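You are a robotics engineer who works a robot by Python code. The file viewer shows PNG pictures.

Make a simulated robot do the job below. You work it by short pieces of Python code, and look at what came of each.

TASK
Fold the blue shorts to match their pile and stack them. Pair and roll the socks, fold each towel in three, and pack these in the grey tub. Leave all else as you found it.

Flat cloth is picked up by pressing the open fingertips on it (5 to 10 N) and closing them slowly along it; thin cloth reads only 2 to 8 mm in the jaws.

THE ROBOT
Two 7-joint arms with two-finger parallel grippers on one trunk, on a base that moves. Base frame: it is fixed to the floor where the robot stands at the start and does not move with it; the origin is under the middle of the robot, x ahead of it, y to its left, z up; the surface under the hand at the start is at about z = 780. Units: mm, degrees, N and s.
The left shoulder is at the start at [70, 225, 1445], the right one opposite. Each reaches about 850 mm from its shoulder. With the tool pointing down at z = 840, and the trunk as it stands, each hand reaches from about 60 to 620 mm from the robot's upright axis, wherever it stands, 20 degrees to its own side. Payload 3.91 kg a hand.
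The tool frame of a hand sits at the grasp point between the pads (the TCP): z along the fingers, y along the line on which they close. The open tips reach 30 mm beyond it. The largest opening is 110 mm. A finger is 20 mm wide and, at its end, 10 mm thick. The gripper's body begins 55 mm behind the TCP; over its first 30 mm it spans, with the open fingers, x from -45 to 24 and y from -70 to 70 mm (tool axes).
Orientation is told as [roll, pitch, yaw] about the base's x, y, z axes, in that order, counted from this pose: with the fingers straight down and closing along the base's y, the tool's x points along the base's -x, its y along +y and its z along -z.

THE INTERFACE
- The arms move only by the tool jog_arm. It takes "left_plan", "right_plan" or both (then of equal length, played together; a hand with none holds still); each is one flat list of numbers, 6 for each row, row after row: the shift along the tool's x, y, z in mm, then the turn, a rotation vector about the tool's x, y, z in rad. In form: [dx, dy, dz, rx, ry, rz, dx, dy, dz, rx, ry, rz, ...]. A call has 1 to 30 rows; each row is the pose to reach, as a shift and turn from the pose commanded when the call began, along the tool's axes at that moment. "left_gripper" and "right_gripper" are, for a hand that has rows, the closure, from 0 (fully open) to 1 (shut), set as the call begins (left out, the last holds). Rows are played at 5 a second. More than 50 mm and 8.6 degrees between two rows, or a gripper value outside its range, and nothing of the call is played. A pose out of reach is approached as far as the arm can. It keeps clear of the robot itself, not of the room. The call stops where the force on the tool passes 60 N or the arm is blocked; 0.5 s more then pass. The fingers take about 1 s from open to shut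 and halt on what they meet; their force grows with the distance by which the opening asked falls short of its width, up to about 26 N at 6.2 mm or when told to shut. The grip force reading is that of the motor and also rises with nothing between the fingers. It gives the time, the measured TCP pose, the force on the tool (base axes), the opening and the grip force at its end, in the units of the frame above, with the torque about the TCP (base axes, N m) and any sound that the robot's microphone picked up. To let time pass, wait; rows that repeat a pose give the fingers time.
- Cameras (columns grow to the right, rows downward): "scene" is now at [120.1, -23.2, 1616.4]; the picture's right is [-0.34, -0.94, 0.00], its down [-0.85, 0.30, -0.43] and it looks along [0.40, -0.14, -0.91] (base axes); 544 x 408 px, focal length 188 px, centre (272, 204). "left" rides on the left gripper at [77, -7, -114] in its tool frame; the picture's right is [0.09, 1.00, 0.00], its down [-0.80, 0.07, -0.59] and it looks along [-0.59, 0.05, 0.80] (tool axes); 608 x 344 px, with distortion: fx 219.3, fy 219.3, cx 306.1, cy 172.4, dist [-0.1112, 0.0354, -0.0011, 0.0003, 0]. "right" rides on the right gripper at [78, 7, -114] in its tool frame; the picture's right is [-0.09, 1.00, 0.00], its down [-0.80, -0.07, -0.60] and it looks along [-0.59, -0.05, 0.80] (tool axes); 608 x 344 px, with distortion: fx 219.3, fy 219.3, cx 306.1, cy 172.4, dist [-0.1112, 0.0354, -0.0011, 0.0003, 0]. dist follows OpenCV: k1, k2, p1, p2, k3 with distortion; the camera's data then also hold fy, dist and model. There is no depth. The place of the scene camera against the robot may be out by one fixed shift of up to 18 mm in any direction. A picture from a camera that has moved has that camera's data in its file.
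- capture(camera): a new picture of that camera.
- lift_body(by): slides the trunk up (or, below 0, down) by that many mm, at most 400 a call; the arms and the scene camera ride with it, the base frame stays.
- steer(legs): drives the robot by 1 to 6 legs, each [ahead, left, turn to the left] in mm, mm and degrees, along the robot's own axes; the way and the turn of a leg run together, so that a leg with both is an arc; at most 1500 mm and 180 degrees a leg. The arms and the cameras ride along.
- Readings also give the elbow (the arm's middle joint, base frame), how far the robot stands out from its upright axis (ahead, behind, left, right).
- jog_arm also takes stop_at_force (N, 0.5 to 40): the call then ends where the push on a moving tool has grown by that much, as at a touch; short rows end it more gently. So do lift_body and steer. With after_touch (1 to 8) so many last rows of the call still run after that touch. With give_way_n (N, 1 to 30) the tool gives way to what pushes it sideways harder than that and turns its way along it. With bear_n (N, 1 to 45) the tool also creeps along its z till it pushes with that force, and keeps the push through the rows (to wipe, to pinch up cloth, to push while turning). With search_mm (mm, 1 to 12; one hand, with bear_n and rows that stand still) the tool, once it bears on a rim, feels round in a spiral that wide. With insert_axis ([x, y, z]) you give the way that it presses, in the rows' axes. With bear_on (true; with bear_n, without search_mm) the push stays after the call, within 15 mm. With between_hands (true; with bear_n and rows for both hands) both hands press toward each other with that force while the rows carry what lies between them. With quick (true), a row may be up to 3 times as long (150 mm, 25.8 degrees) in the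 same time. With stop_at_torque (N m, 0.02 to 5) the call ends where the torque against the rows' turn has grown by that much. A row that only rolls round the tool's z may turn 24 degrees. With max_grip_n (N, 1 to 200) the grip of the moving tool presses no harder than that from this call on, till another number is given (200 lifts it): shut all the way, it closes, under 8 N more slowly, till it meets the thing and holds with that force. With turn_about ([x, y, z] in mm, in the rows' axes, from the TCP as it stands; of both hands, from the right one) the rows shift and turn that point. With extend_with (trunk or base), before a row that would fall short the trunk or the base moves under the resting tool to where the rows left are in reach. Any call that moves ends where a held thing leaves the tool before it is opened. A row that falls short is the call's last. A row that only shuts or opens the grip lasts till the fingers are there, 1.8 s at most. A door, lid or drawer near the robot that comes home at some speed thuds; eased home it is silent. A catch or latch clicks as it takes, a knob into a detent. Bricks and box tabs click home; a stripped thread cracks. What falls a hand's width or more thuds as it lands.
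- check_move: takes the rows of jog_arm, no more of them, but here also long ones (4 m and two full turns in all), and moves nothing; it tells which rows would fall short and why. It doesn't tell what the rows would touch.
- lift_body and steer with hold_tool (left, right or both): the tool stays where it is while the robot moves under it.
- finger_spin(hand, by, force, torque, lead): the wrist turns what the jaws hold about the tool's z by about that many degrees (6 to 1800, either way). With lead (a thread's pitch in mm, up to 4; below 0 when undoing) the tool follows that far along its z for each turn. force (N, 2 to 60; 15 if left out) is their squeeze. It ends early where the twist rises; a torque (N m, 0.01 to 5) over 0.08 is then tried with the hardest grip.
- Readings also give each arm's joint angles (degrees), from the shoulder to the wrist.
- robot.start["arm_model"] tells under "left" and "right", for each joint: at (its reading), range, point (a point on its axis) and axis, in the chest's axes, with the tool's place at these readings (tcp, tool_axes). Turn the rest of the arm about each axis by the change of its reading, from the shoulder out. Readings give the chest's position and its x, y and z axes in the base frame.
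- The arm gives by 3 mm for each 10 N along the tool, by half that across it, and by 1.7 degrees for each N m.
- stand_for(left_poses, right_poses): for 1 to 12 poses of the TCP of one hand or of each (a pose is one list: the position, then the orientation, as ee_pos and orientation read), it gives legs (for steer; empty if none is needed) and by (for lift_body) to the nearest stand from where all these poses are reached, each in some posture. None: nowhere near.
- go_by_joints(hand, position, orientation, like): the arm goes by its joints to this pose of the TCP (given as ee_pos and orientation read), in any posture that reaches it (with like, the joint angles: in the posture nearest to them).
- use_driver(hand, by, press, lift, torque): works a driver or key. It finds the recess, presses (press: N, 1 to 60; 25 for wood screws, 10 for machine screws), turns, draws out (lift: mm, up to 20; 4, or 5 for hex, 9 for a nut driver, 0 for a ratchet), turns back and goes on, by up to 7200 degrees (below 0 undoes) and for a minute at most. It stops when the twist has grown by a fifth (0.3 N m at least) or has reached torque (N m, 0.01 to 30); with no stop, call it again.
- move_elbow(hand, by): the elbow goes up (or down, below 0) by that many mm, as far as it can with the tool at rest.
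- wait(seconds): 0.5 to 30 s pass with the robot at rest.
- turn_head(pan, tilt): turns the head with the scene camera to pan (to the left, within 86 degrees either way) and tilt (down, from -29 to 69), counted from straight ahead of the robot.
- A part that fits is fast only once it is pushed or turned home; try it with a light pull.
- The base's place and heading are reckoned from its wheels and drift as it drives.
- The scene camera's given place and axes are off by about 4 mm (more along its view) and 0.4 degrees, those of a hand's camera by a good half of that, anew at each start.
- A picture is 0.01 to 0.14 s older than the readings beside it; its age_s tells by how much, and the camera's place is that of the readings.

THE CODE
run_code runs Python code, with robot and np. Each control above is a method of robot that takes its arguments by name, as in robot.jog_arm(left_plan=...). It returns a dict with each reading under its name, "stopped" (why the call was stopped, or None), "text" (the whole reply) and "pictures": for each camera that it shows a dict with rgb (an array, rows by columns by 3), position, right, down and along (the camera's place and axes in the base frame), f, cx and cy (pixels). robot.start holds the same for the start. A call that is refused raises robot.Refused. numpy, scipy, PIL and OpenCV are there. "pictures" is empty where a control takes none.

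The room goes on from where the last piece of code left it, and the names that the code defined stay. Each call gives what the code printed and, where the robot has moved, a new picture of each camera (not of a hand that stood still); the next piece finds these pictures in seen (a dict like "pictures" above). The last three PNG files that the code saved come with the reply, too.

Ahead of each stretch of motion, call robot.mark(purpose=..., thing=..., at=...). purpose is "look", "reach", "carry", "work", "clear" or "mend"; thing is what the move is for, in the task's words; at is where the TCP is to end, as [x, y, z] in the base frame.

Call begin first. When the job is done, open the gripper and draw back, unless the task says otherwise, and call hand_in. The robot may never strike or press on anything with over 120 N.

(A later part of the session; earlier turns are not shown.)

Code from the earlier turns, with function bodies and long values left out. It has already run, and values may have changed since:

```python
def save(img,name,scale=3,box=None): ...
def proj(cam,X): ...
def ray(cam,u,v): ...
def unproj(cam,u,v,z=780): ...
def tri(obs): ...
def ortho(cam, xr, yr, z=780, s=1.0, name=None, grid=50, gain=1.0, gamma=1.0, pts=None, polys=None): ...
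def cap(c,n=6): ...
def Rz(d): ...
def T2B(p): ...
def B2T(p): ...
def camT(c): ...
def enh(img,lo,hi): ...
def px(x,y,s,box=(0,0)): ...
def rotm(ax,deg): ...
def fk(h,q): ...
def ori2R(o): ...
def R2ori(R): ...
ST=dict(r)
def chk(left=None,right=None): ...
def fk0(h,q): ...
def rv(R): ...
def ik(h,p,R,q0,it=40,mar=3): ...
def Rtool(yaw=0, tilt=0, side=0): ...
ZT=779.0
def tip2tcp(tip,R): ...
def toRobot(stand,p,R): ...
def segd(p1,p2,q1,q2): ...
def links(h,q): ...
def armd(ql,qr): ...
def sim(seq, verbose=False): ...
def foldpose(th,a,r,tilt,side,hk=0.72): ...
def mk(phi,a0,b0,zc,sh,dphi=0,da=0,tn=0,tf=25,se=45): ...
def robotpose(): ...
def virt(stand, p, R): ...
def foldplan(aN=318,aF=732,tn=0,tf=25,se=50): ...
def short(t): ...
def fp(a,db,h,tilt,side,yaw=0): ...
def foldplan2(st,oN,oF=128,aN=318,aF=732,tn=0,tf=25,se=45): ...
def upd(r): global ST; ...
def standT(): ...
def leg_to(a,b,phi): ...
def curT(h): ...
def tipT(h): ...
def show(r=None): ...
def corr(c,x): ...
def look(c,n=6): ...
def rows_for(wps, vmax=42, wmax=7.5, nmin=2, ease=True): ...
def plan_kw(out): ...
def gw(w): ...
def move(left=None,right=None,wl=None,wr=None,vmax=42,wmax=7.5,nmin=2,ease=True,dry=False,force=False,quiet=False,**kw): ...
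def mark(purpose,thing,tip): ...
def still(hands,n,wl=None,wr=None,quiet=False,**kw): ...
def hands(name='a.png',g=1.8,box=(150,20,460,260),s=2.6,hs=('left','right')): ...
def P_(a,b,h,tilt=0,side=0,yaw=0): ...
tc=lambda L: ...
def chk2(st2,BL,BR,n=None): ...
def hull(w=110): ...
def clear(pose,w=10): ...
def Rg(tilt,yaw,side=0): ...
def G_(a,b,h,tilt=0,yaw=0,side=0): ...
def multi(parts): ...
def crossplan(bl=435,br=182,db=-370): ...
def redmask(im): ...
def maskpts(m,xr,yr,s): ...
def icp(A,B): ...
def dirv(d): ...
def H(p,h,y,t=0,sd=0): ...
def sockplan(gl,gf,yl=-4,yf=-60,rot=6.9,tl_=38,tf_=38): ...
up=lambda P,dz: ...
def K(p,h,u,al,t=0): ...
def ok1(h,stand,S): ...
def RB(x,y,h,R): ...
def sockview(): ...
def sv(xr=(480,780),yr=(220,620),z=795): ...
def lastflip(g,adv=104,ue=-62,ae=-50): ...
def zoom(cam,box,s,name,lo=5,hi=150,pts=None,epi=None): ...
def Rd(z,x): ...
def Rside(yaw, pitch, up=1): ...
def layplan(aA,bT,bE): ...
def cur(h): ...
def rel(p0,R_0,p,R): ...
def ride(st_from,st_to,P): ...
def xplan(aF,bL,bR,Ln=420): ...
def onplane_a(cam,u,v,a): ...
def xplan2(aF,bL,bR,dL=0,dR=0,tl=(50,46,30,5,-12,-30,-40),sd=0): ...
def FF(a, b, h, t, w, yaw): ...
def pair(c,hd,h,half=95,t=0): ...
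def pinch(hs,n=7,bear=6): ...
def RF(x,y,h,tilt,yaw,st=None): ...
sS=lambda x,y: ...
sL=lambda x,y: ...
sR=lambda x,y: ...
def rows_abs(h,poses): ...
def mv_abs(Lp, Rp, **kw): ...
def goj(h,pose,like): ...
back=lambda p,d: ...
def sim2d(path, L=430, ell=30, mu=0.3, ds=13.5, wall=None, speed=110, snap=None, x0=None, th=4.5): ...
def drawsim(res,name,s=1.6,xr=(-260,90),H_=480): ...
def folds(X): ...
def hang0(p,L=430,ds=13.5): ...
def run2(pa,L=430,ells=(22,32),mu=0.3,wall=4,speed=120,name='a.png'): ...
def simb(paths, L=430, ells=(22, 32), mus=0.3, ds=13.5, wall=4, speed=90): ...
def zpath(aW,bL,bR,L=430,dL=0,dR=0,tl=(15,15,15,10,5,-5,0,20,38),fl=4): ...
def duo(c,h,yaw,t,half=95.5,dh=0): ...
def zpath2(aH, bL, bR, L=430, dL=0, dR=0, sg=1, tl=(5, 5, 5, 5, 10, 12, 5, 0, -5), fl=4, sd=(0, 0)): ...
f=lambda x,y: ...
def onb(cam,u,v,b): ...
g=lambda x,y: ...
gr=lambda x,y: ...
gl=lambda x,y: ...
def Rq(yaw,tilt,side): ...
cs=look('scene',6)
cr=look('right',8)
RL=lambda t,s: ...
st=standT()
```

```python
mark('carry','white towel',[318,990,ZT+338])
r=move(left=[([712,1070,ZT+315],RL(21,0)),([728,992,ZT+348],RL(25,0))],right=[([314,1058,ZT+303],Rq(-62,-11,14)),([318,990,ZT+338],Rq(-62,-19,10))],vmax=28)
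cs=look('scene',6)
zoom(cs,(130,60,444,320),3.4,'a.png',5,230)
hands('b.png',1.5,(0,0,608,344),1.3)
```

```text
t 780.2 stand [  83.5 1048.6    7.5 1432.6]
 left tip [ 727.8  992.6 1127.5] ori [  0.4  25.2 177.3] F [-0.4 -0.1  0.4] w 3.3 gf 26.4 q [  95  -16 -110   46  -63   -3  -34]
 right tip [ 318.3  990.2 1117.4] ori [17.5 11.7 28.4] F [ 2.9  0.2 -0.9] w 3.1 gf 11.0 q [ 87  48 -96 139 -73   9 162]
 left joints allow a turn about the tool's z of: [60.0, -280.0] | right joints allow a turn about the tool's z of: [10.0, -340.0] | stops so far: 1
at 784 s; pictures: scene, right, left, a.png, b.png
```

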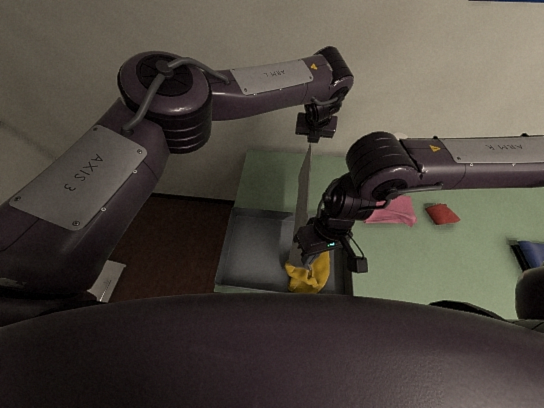

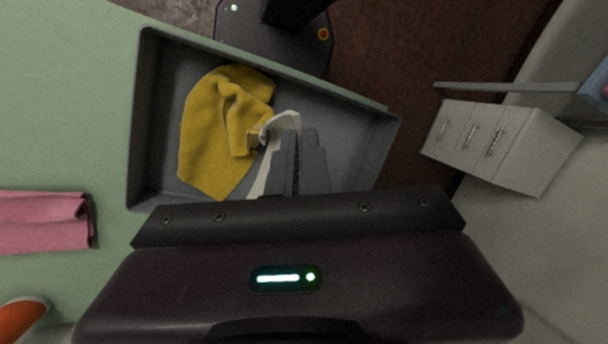

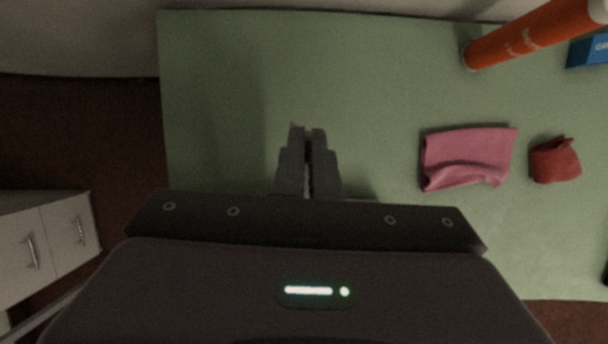

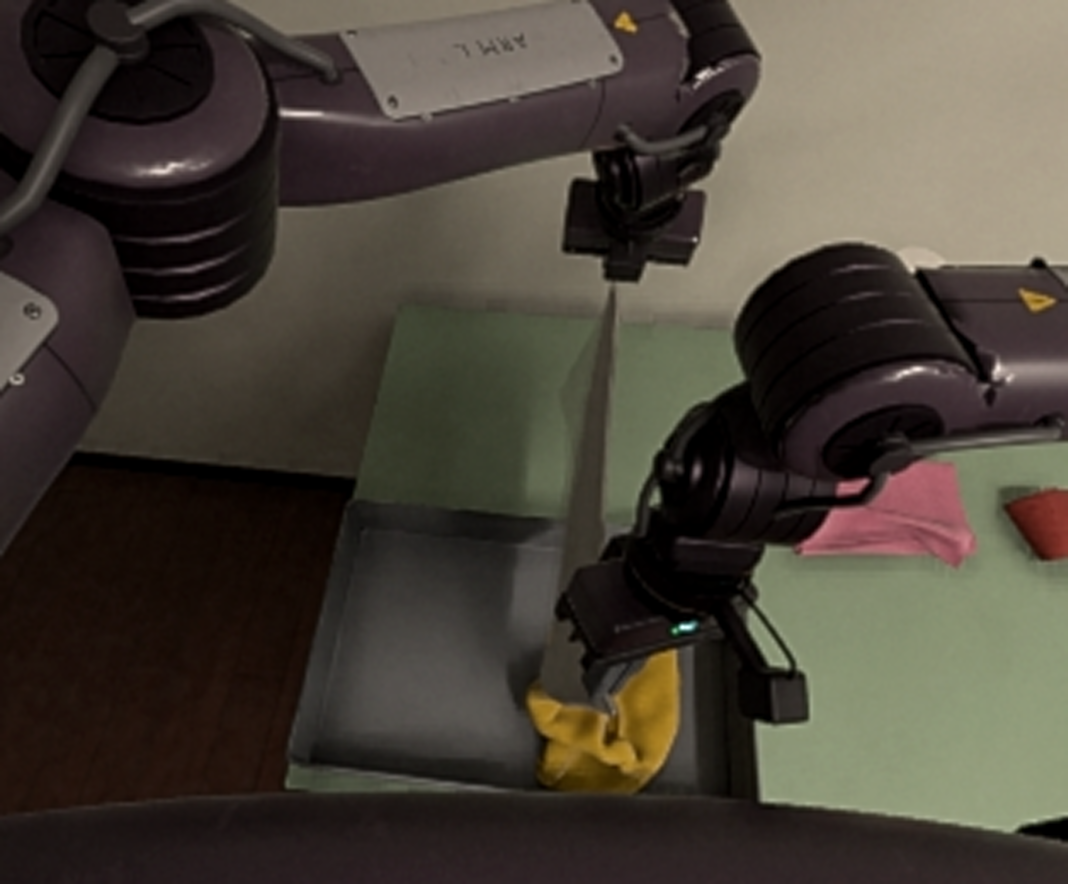

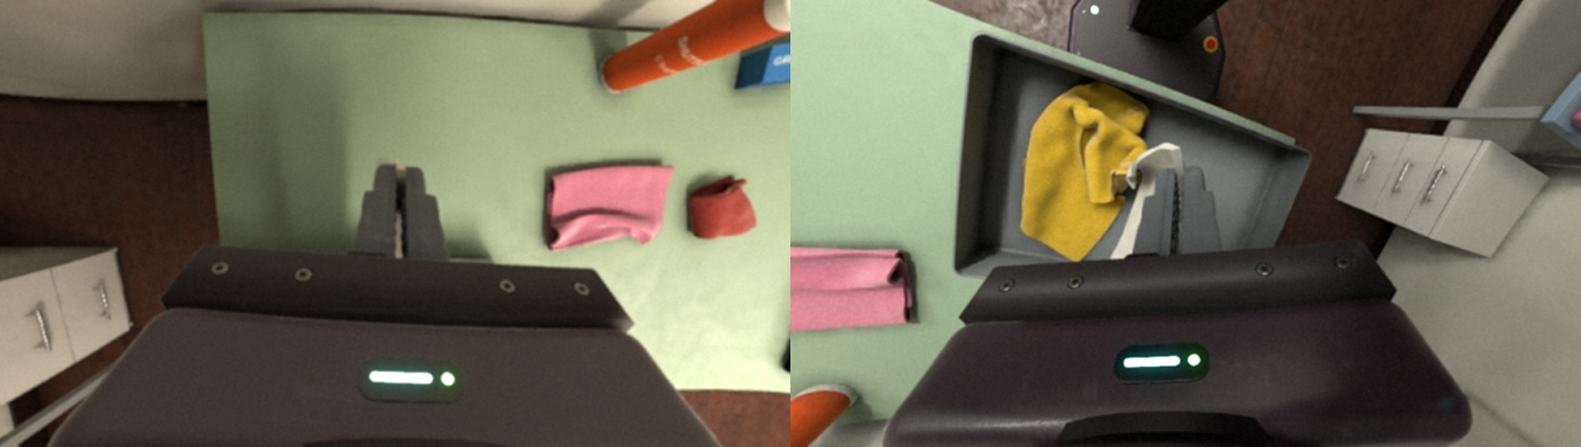

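```python
st=np.array(standT());print(st)
for dz in (80,110):
    s2=st-[0,0,0,dz]
    for yaw,t,s in [(-62,0,0),(-62,-10,0),(-55,-10,0),(-50,-10,0),(-62,-10,8),(-45,-10,-5),(-62,-20,0)]:
        P=[([322,1005,ZT+305-dz],Rq(-62,-17,10)),([360,1125,ZT+120],Rq((yaw-62)/2,(t-17)/2,(10+s)/2)),([378,1240,ZT+24],Rq(yaw,t,s))]
        print(dz,yaw,t,s,ok1('right',s2,P),clear(P[-1]),end=' | ')
    print()
    for t,s in [(16,-20),(22,-20),(10,-20),(22,-10),(28,-20)]:
        P=[([726,1040,ZT+330-dz],RL(24,0)),([695,1160,ZT+125],RL((24+t)/2,s/2)),([672,1265,ZT+18],RL(t,s))]
        print(dz,t,s,ok1('left',s2,P),clear(P[-1]),end=' | ')
    print()
```

```text
[  83.52326507 1048.55613307    7.5        1432.6       ]
80 -62 0 0 r3:5 (109, 24) | 80 -62 -10 0 r3:8 (95, 21) | 80 -55 -10 0 r3:8 (94, 21) | 80 -50 -10 0 r3:10 (94, 21) | 80 -62 -10 8 ok (89, 20) | 80 -45 -10 -5 r3:31 (95, 21) | 80 -62 -20 0 r3:19 (79, 19) | 
80 16 -20 ok (59, 11) | 80 22 -20 ok (53, 10) | 80 10 -20 ok (65, 12) | 80 22 -10 ok (67, 12) | 80 28 -20 ok (46, 9) | 
110 -62 0 0 ok (109, 24) | 110 -62 -10 0 ok (95, 21) | 110 -55 -10 0 ok (94, 21) | 110 -50 -10 0 ok (94, 21) | 110 -62 -10 8 ok (89, 20) | 110 -45 -10 -5 r3:24 (95, 21) | 110 -62 -20 0 r3:8 (79, 19) | 
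110 16 -20 ok (59, 11) | 110 22 -20 ok (53, 10) | 110 10 -20 ok (65, 12) | 110 22 -10 ok (67, 12) | 110 28 -20 ok (46, 9) | 
at 784 s; pictures: scene
```

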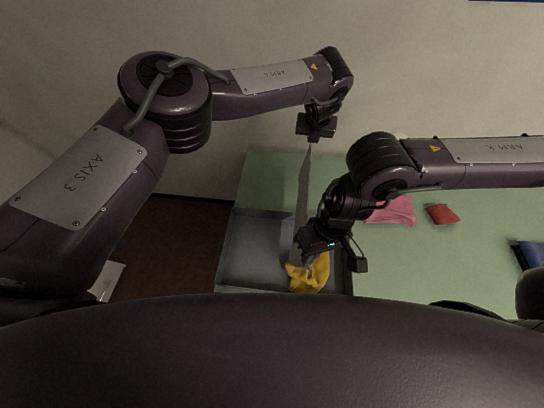

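```python
mark('carry','white towel',[378,1240,ZT+24])
r=move(left=[([726,1052,ZT+345],RL(24,0))],right=[([322,1012,ZT+334],Rq(-62,-18,10))],vmax=28,quiet=True)
r=upd(robot.lift_body(by=-110));show(r)
cs=look('scene',4)
zoom(cs,(130,60,444,320),3.0,'a.png',5,230)
r=move(left=[([700,1160,ZT+135],RL(20,-8)),([680,1235,ZT+60],RL(17,-16))],right=[([352,1122,ZT+128],Rq(-62,-9,5)),([372,1205,ZT+55],Rq(-62,-3,2))],vmax=26)
cs=look('scene',6)
zoom(cs,(130,60,444,320),3.4,'b.png',5,230)
hands('c.png',1.5,(0,0,608,344),1.3)
```

```text
t 787.3 stand [  83.5 1048.6    7.5 1323. ]
 left tip [ 725.5 1051.5 1015.1] ori [  0.   23.9 176.7] F [ 0.9 -0.9 -1.9] w 3.3 gf 26.0 q [  97   -6 -111   58  -61   -3  -34]
 right tip [ 320.8 1012.  1003. ] ori [17.3 11.3 28. ] F [3.5 2.1 0.6] w 3.1 gf 11.1 q [ 86  43 -96 136 -72   7 164]
 stops so far: 1
t 791.7 stand [  83.5 1048.6    7.5 1324.8]
 left tip [ 680.2 1237.6  838.5] ori [ 15.9  17.2 177. ] F [ 1.3 -1.6 -2.2] w 3.1 gf 26.2 q [  80   25 -118   65  -34    8  -57]
 right tip [ 371.8 1205.6  832.6] ori [ 3.3  2.  28. ] F [ 3.3 -0.5 -1.6] w 3.1 gf 10.9 q [  72   -9 -111   82  -67  -12  160]
 left joints allow a turn about the tool's z of: [130.0, -340.0] | right joints allow a turn about the tool's z of: [20.0, -120.0] | stops so far: 1
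at 794 s; pictures: scene, right, left, a.png, b.png, c.png
```

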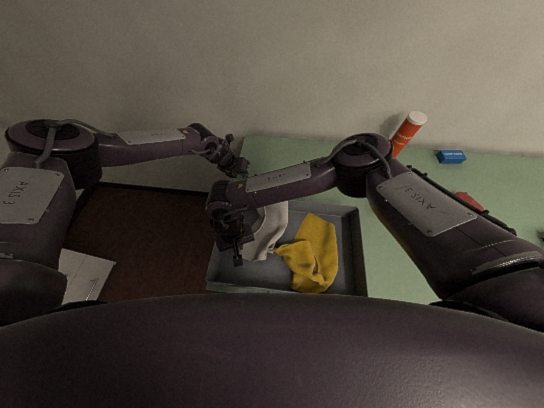

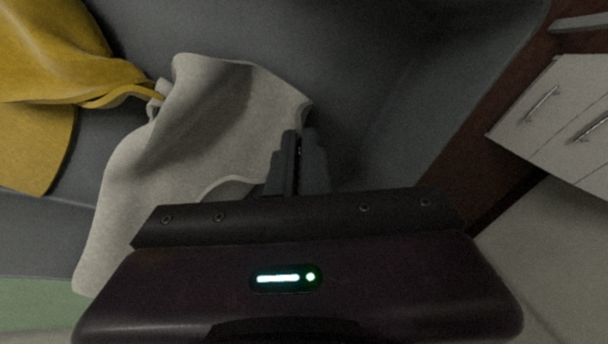

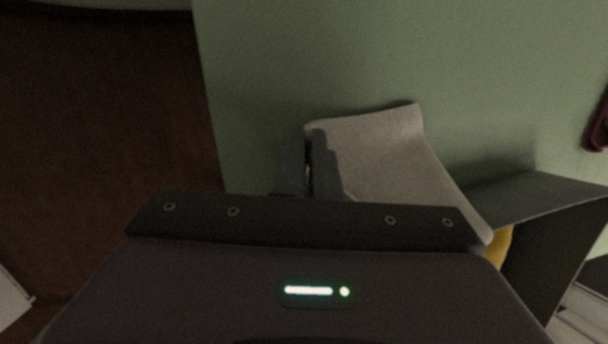

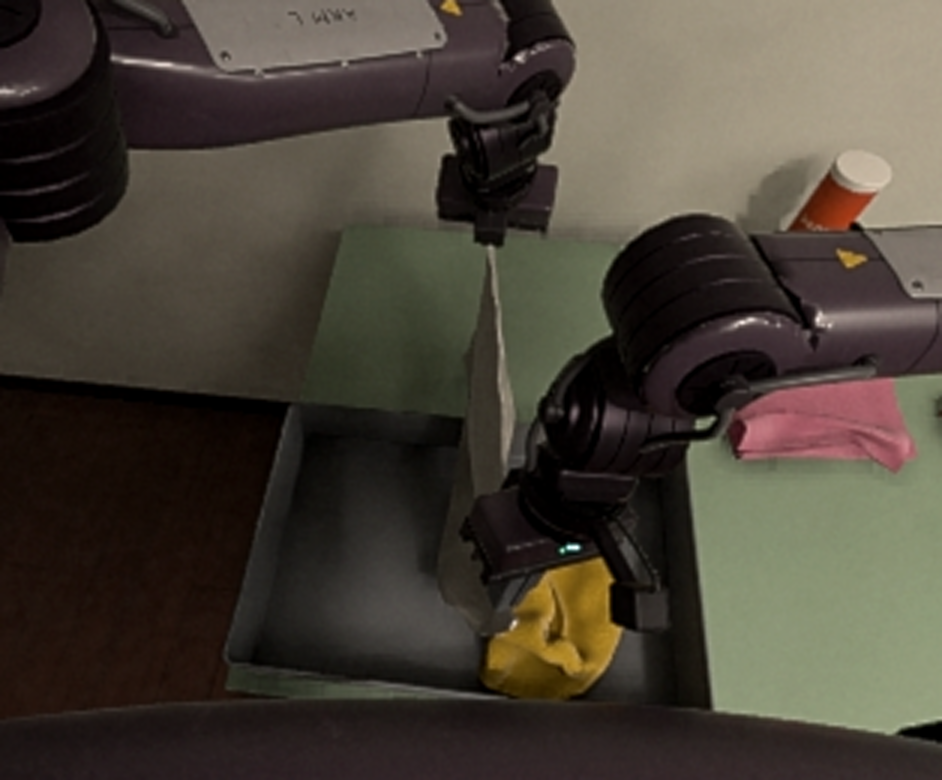

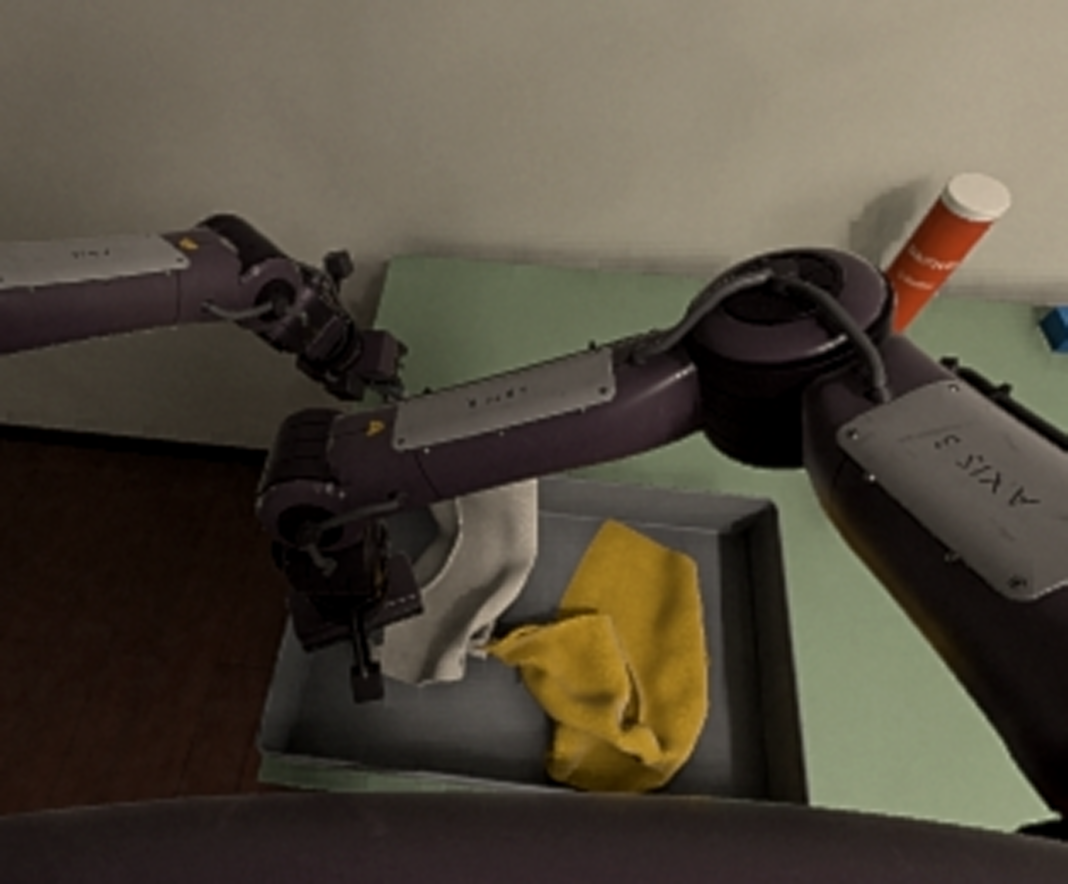

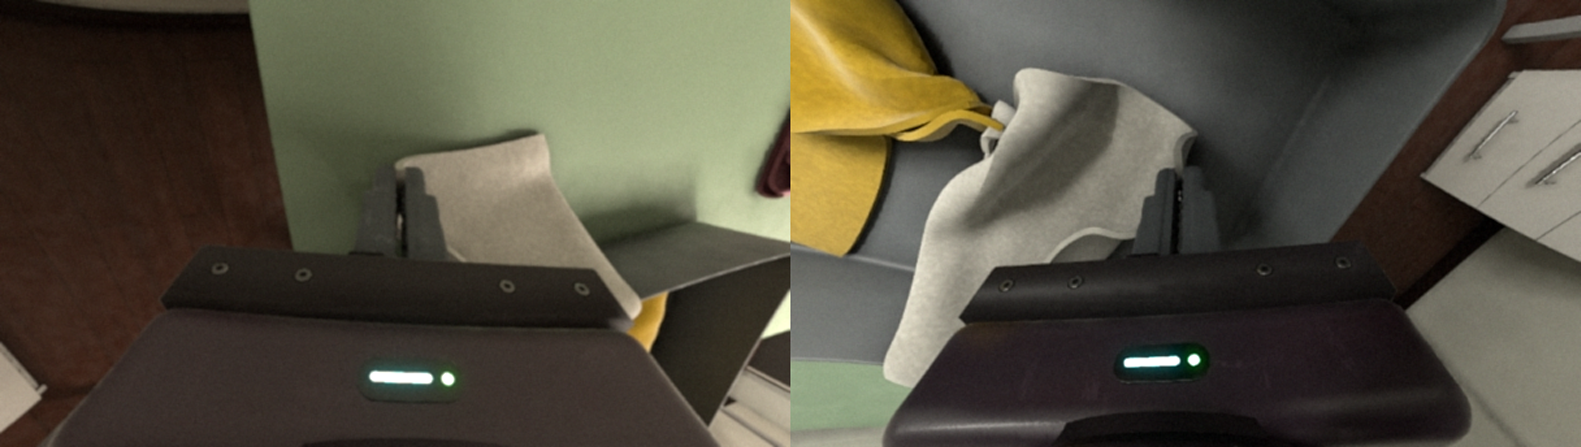

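```python
cr=look('right',8);cl=look('left',8)
zoom(cr,(40,20,380,310),3.4,'a.png',5,170)
zoom(cl,(260,70,560,270),3.6,'b.png',5,170)
zoom(cs,(200,160,350,300),7,'c.png',5,170)
for nm,c,u,v,z in [('rim lower edge',cr,76,292,877),('W2',cl,417,104,782),('rim lower edge L',cl,492,240,877),('link',cr,158,97,790),('hem bump',cr,178,54,800)]:
    print(nm,np.round(unproj(c,u,v,z)))
```

```text
rim lower edge [ 570. 1055.  877.]
W2 [ 696. 1085.  782.]
rim lower edge L [ 561. 1047.  877.]
link [ 394. 1082.  790.]
hem bump [ 351. 1099.  800.]
at 794 s; pictures: a.png, b.png, c.png
```

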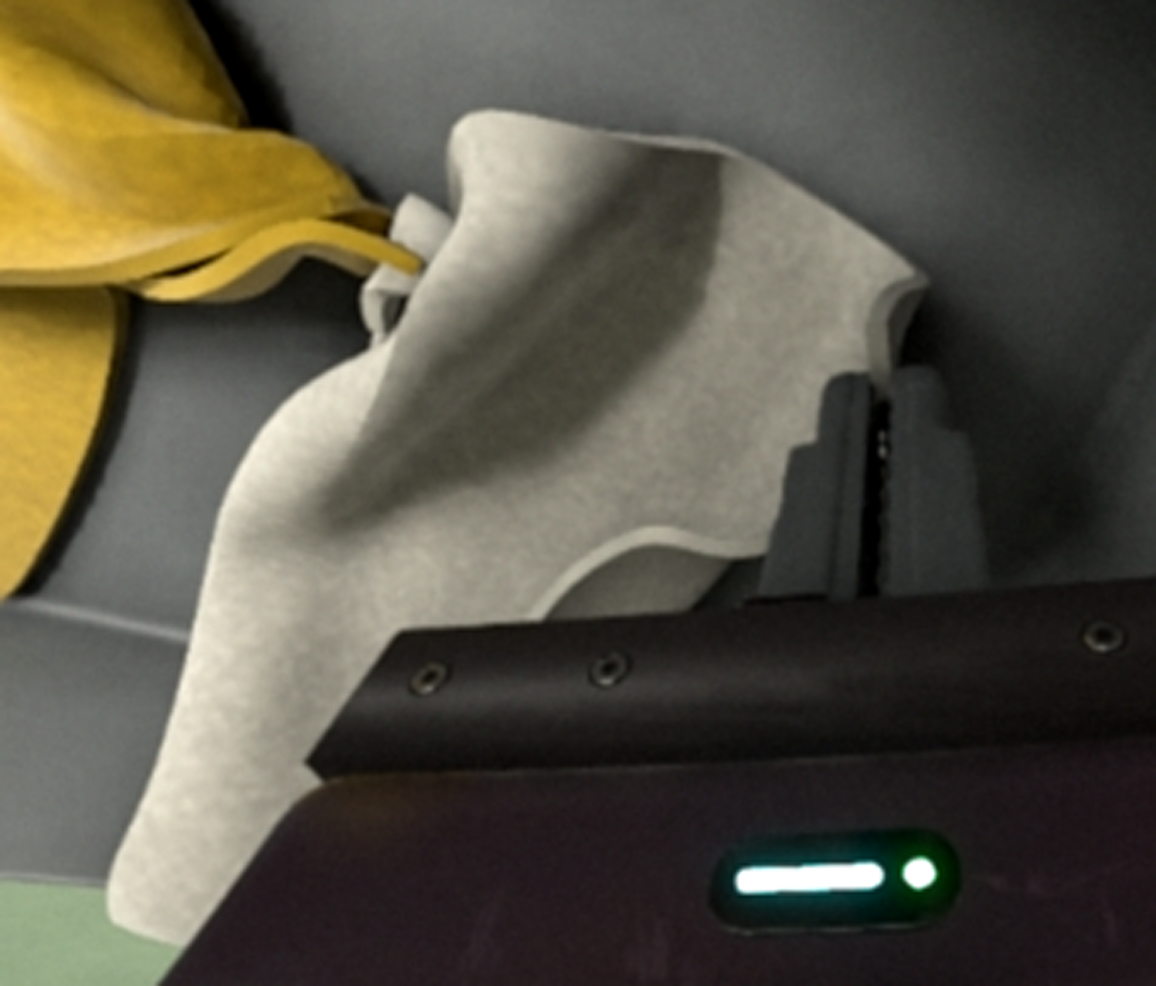

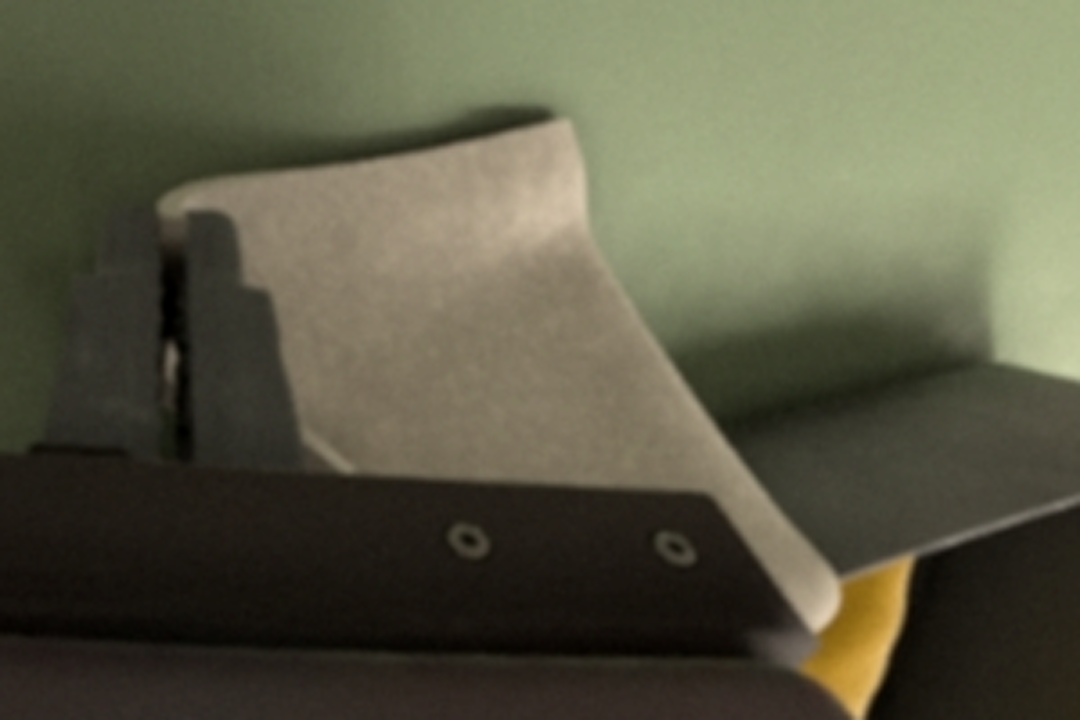

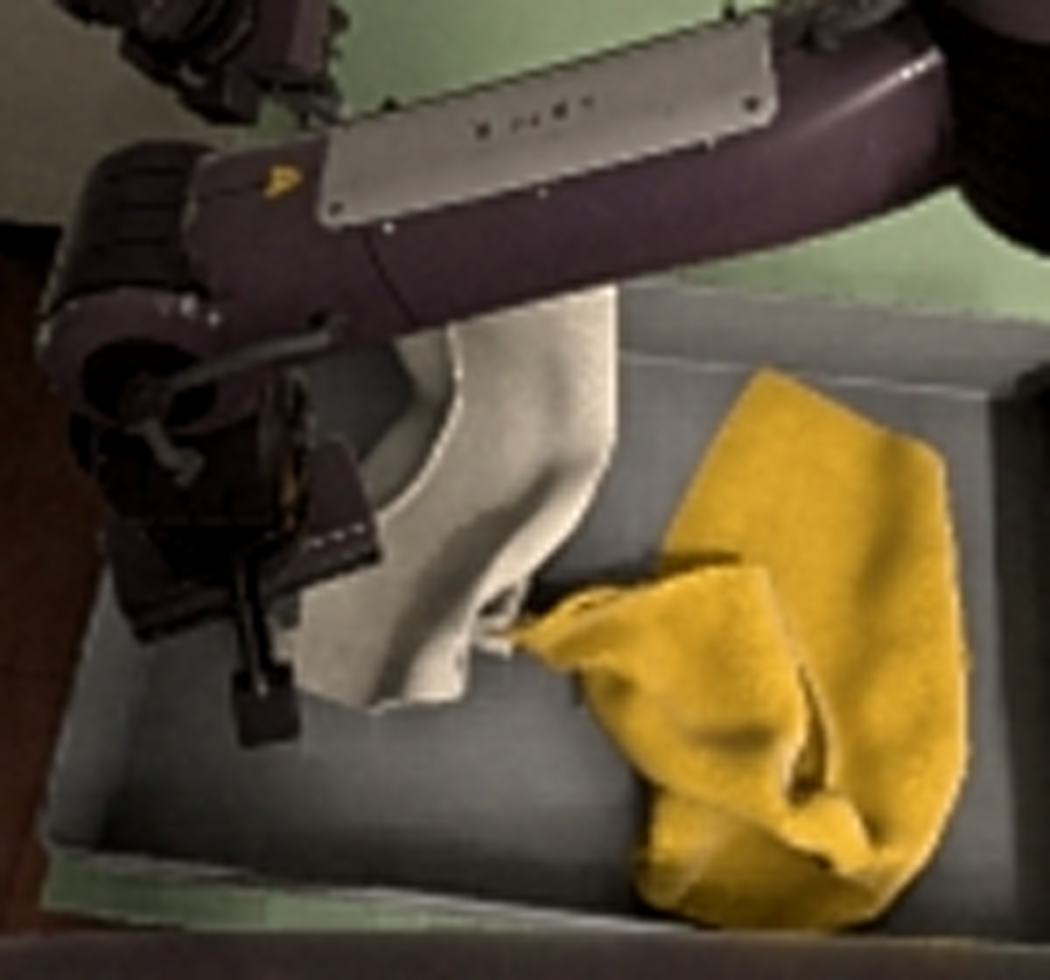

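```python
Lp=[([690,1258,ZT+45],RL(20,-25)),([694,1275,ZT+24],RL(22,-32))]
Rp=[([338,1228,ZT+40],Rq(-62,-2,0)),([316,1243,ZT+25],Rq(-62,0,0))]
print(clear(Lp[-1]),clear(Rp[-1]))
b_,f_=hull(10);tip,R=Lp[-1];q=b_@R.T+tip2tcp(np.array(tip,float),R);print(np.round(q.min(0)),np.round(q.max(0)))
if move(left=Lp,right=Rp,dry=True):
    mark('carry','white towel',Rp[-1][0])
    r=move(left=Lp,right=Rp,vmax=16)
    cs=look('scene',6)
    zoom(cs,(180,130,350,300),6,'a.png',5,190)
    hands('b.png',1.8,(0,0,608,344),1.3)
```

```text
(40, 14) (110, 25)
[ 590. 1262.  819.] [ 757. 1420.  984.]
rows 4 right hand would fall short: row 3, 4 (row 3: the arm would meet the robot's body; short by 5.0 mm and 0.0 degrees; the last pose is in reach with the trunk moved by -50.0 mm; with extend_with the robot looks for a place from which the rows are in reach)
at 794 s; pictures: scene
```

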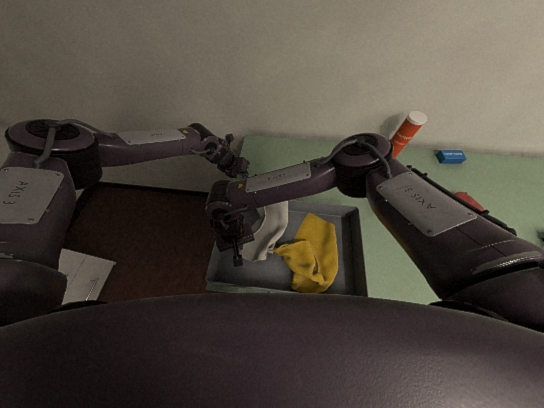

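```python
Lp=[([698,1258,ZT+45],RL(22,-25)),([708,1275,ZT+25],RL(26,-30))]
Rp=[([348,1226,ZT+40],Rq(-62,-2,2)),([332,1241,ZT+25],Rq(-62,0,3))]
print(clear(Lp[-1]),clear(Rp[-1]))
b_,f_=hull(10);tip,R=Lp[-1];q=b_@R.T+tip2tcp(np.array(tip,float),R);print(np.round(q.min(0)),np.round(q.max(0)))
if move(left=Lp,right=Rp,dry=True):
    mark('carry','white towel',Rp[-1][0])
    r=move(left=Lp,right=Rp,vmax=16)
    cs=look('scene',6)
    zoom(cs,(180,130,350,300),6,'a.png',5,190)
    hands('b.png',1.8,(0,0,608,344),1.3)
```

```text
(40, 15) (106, 24)
[ 594. 1258.  819.] [ 761. 1417.  989.]
rows 4 every row is in reach
t 796.0 stand [  83.5 1048.6    7.5 1324.1]
 left tip [ 707.6 1274.5  804.1] ori [ 30.1  25.7 177.1] F [-3.  -0.9  0.1] w 3.1 gf 25.8 q [  68   26 -115   46  -16   28  -69]
 right tip [ 333.  1240.6  804.4] ori [ 2.5 -1.4 27.9] F [5.2 0.4 0.5] w 3.1 gf 11.7 q [  62  -15 -109   74  -69  -24  158]
 left joints allow a turn about the tool's z of: [130.0, -350.0] | right joints allow a turn about the tool's z of: [30.0, -50.0] | stops so far: 1
at 796 s; pictures: scene, right, left, a.png, b.png
```

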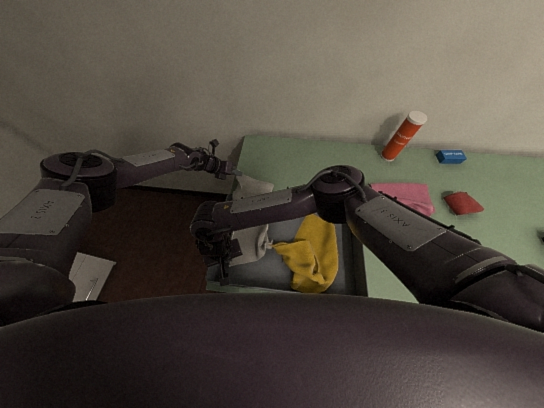

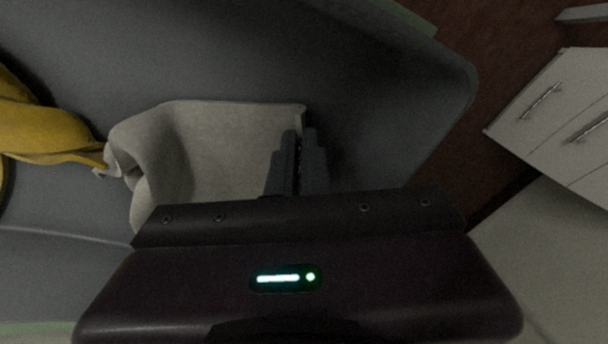

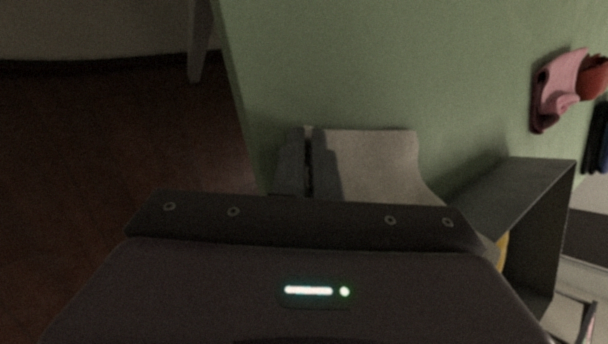

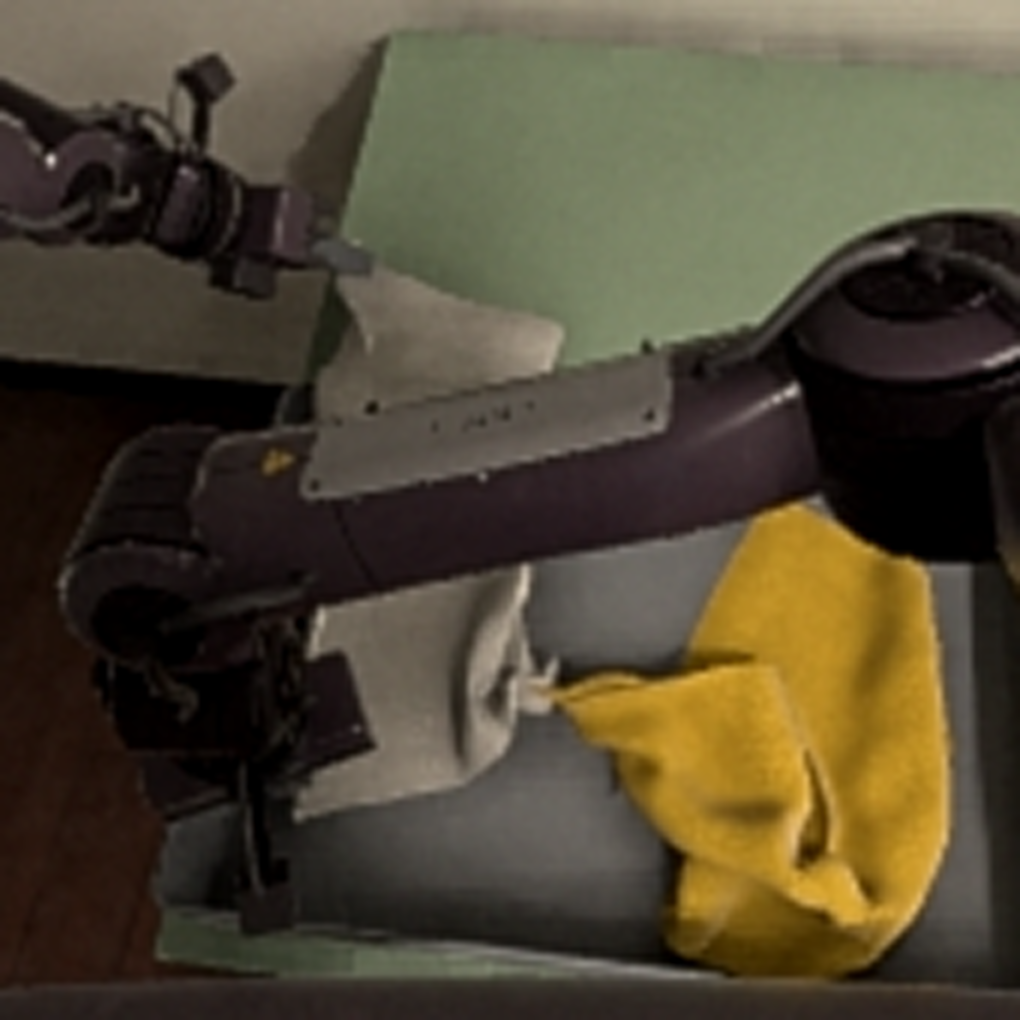

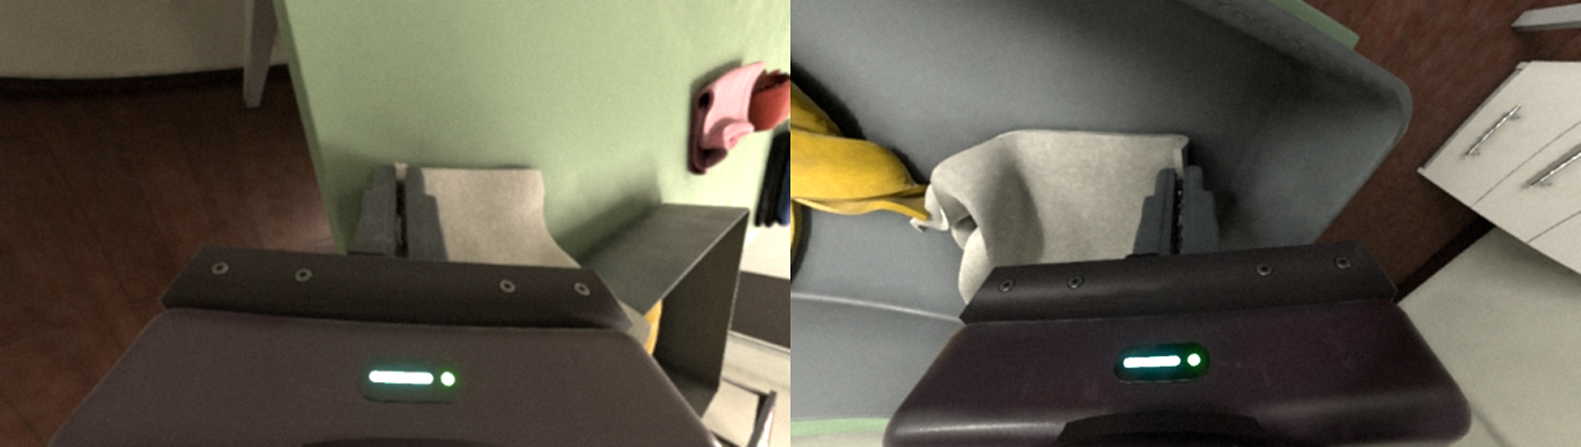

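```python
cr=look('right',8);cl=look('left',8)
zoom(cr,(40,60,340,260),3.8,'a.png',5,150)
zoom(cl,(270,90,560,270),3.8,'b.png',5,150)
for nm,c,u,v,z in [('W2',cl,416,131,783),('hem',cl,325,130,790),('link',cr,105,160,790),('hem',cr,172,102,786),('W4',cr,303,105,790)]:
    print(nm,np.round(unproj(c,u,v,z)))
ortho(cs,(240,760),(1000,1330),783,2,'c.png',50,1.5)
```

```text
W2 [ 683. 1112.  783.]
hem [ 710. 1247.  790.]
link [ 419. 1086.  790.]
hem [ 345. 1139.  786.]
W4 [ 311. 1233.  790.]
at 796 s; pictures: a.png, b.png, c.png
```

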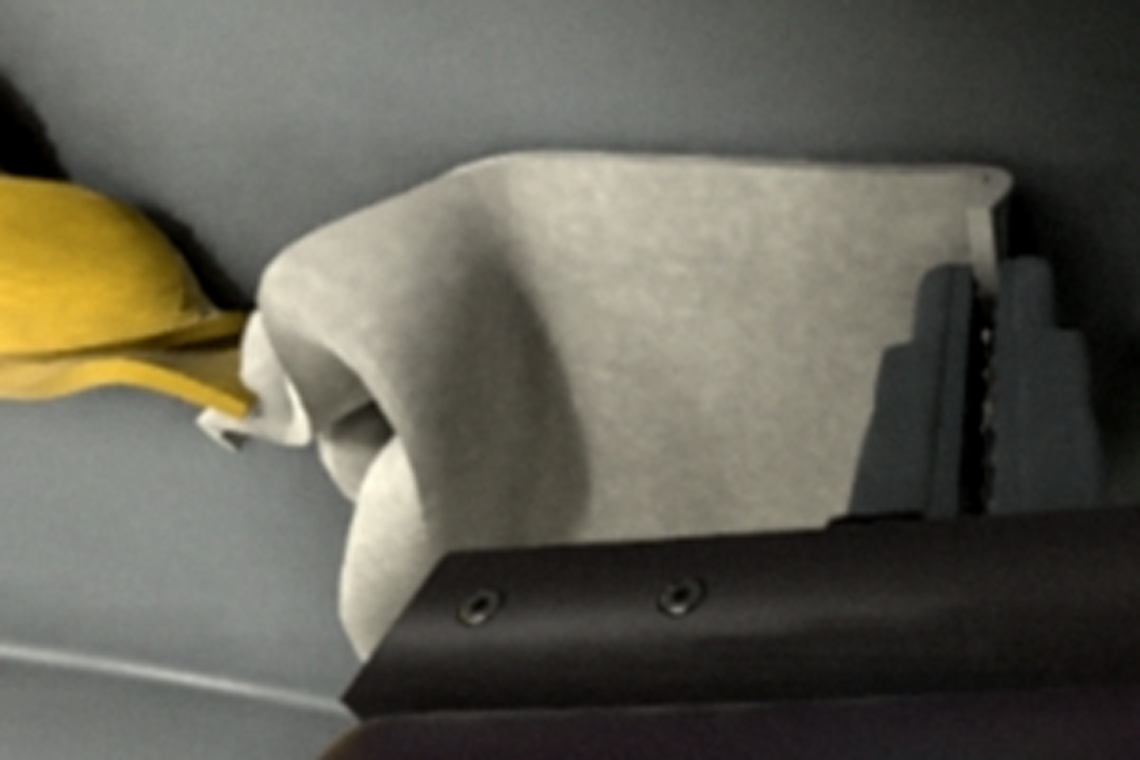

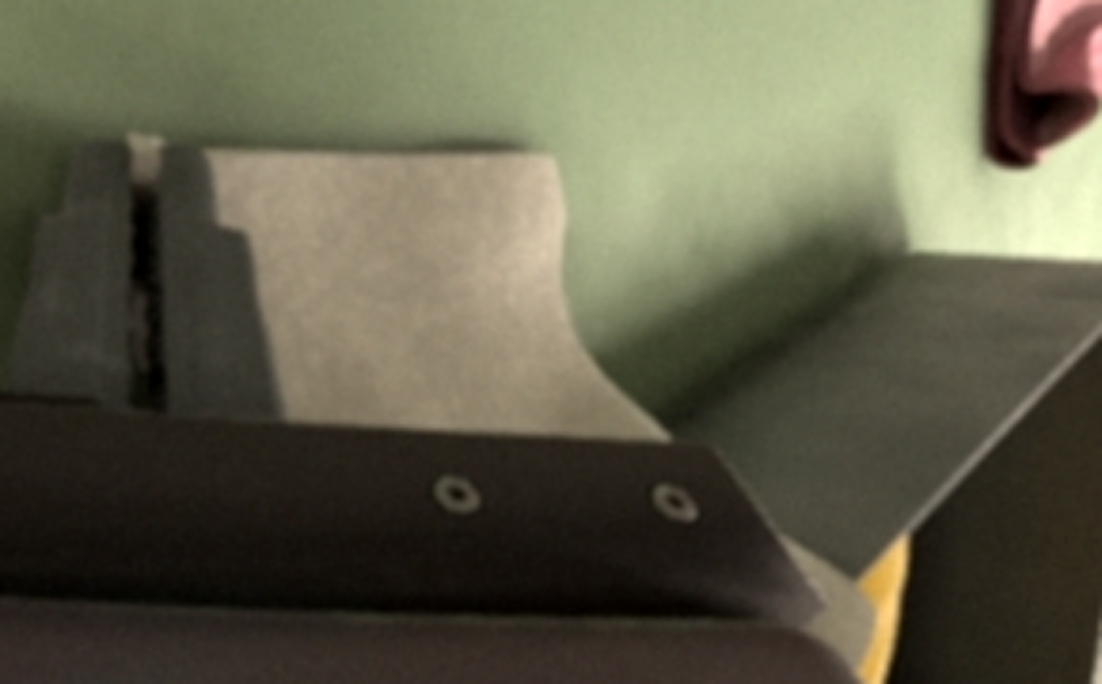

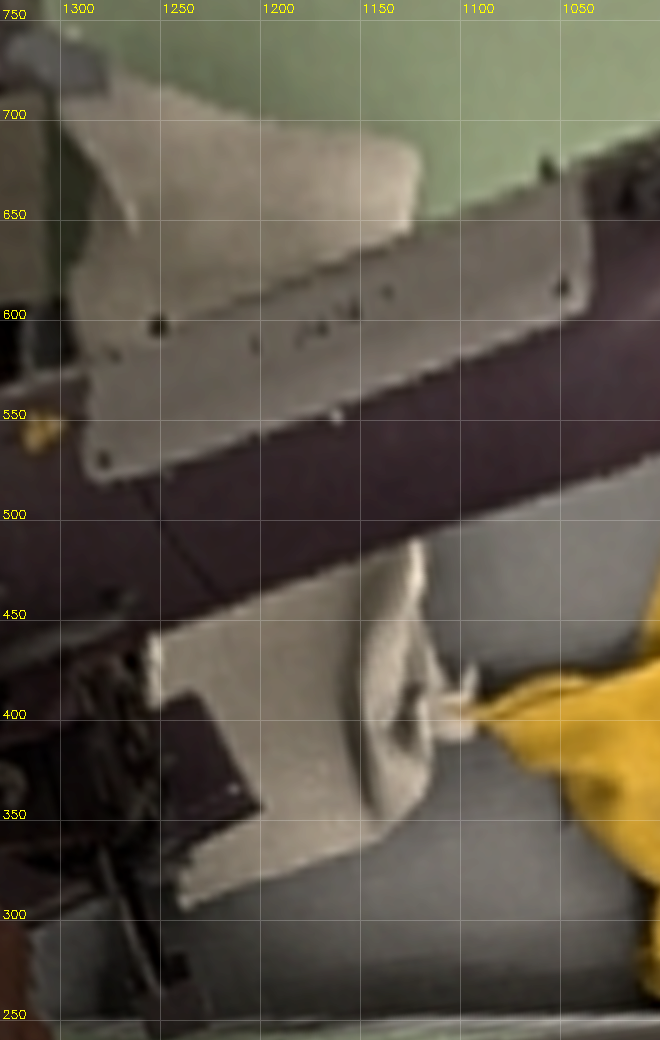

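```python
mark('clear','white towel',[340,1235,ZT+130])
r=still(['left','right'],4,wl=32,wr=30,quiet=True)
Lp=[([700,1310,ZT+55],RL(26,-30)),([670,1335,ZT+150],RL(22,-20))]
Rp=[([334,1248,ZT+60],Rq(-62,0,5)),([345,1225,ZT+150],Rq(-58,0,8))]
r=move(left=Lp,right=Rp,vmax=25)
cs=look('scene',6)
zoom(cs,(180,130,350,300),6,'a.png',5,190)
hands('b.png',1.8,(0,0,608,344),1.3)
```

```text
t 800.0 stand [  83.5 1048.6    7.5 1323.9]
 left tip [ 670.4 1335.   929. ] ori [ 20.   21.9 176.8] F [ 0.7 -0.7  0.5] w 32.1 gf 0.0 q [  91   45 -120   78  -34   15  -64]
 right tip [ 344.5 1224.7  929.2] ori [ 6.9 -4.3 31.9] F [ 3.4  0.7 -3.1] w 29.9 gf 0.2 q [  79   -6 -101   99  -75  -16  169]
 left joints allow a turn about the tool's z of: [120.0, -270.0] | right joints allow a turn about the tool's z of: [0.0, -200.0] | stops so far: 1
at 800 s; pictures: scene, right, left, a.png, b.png
```

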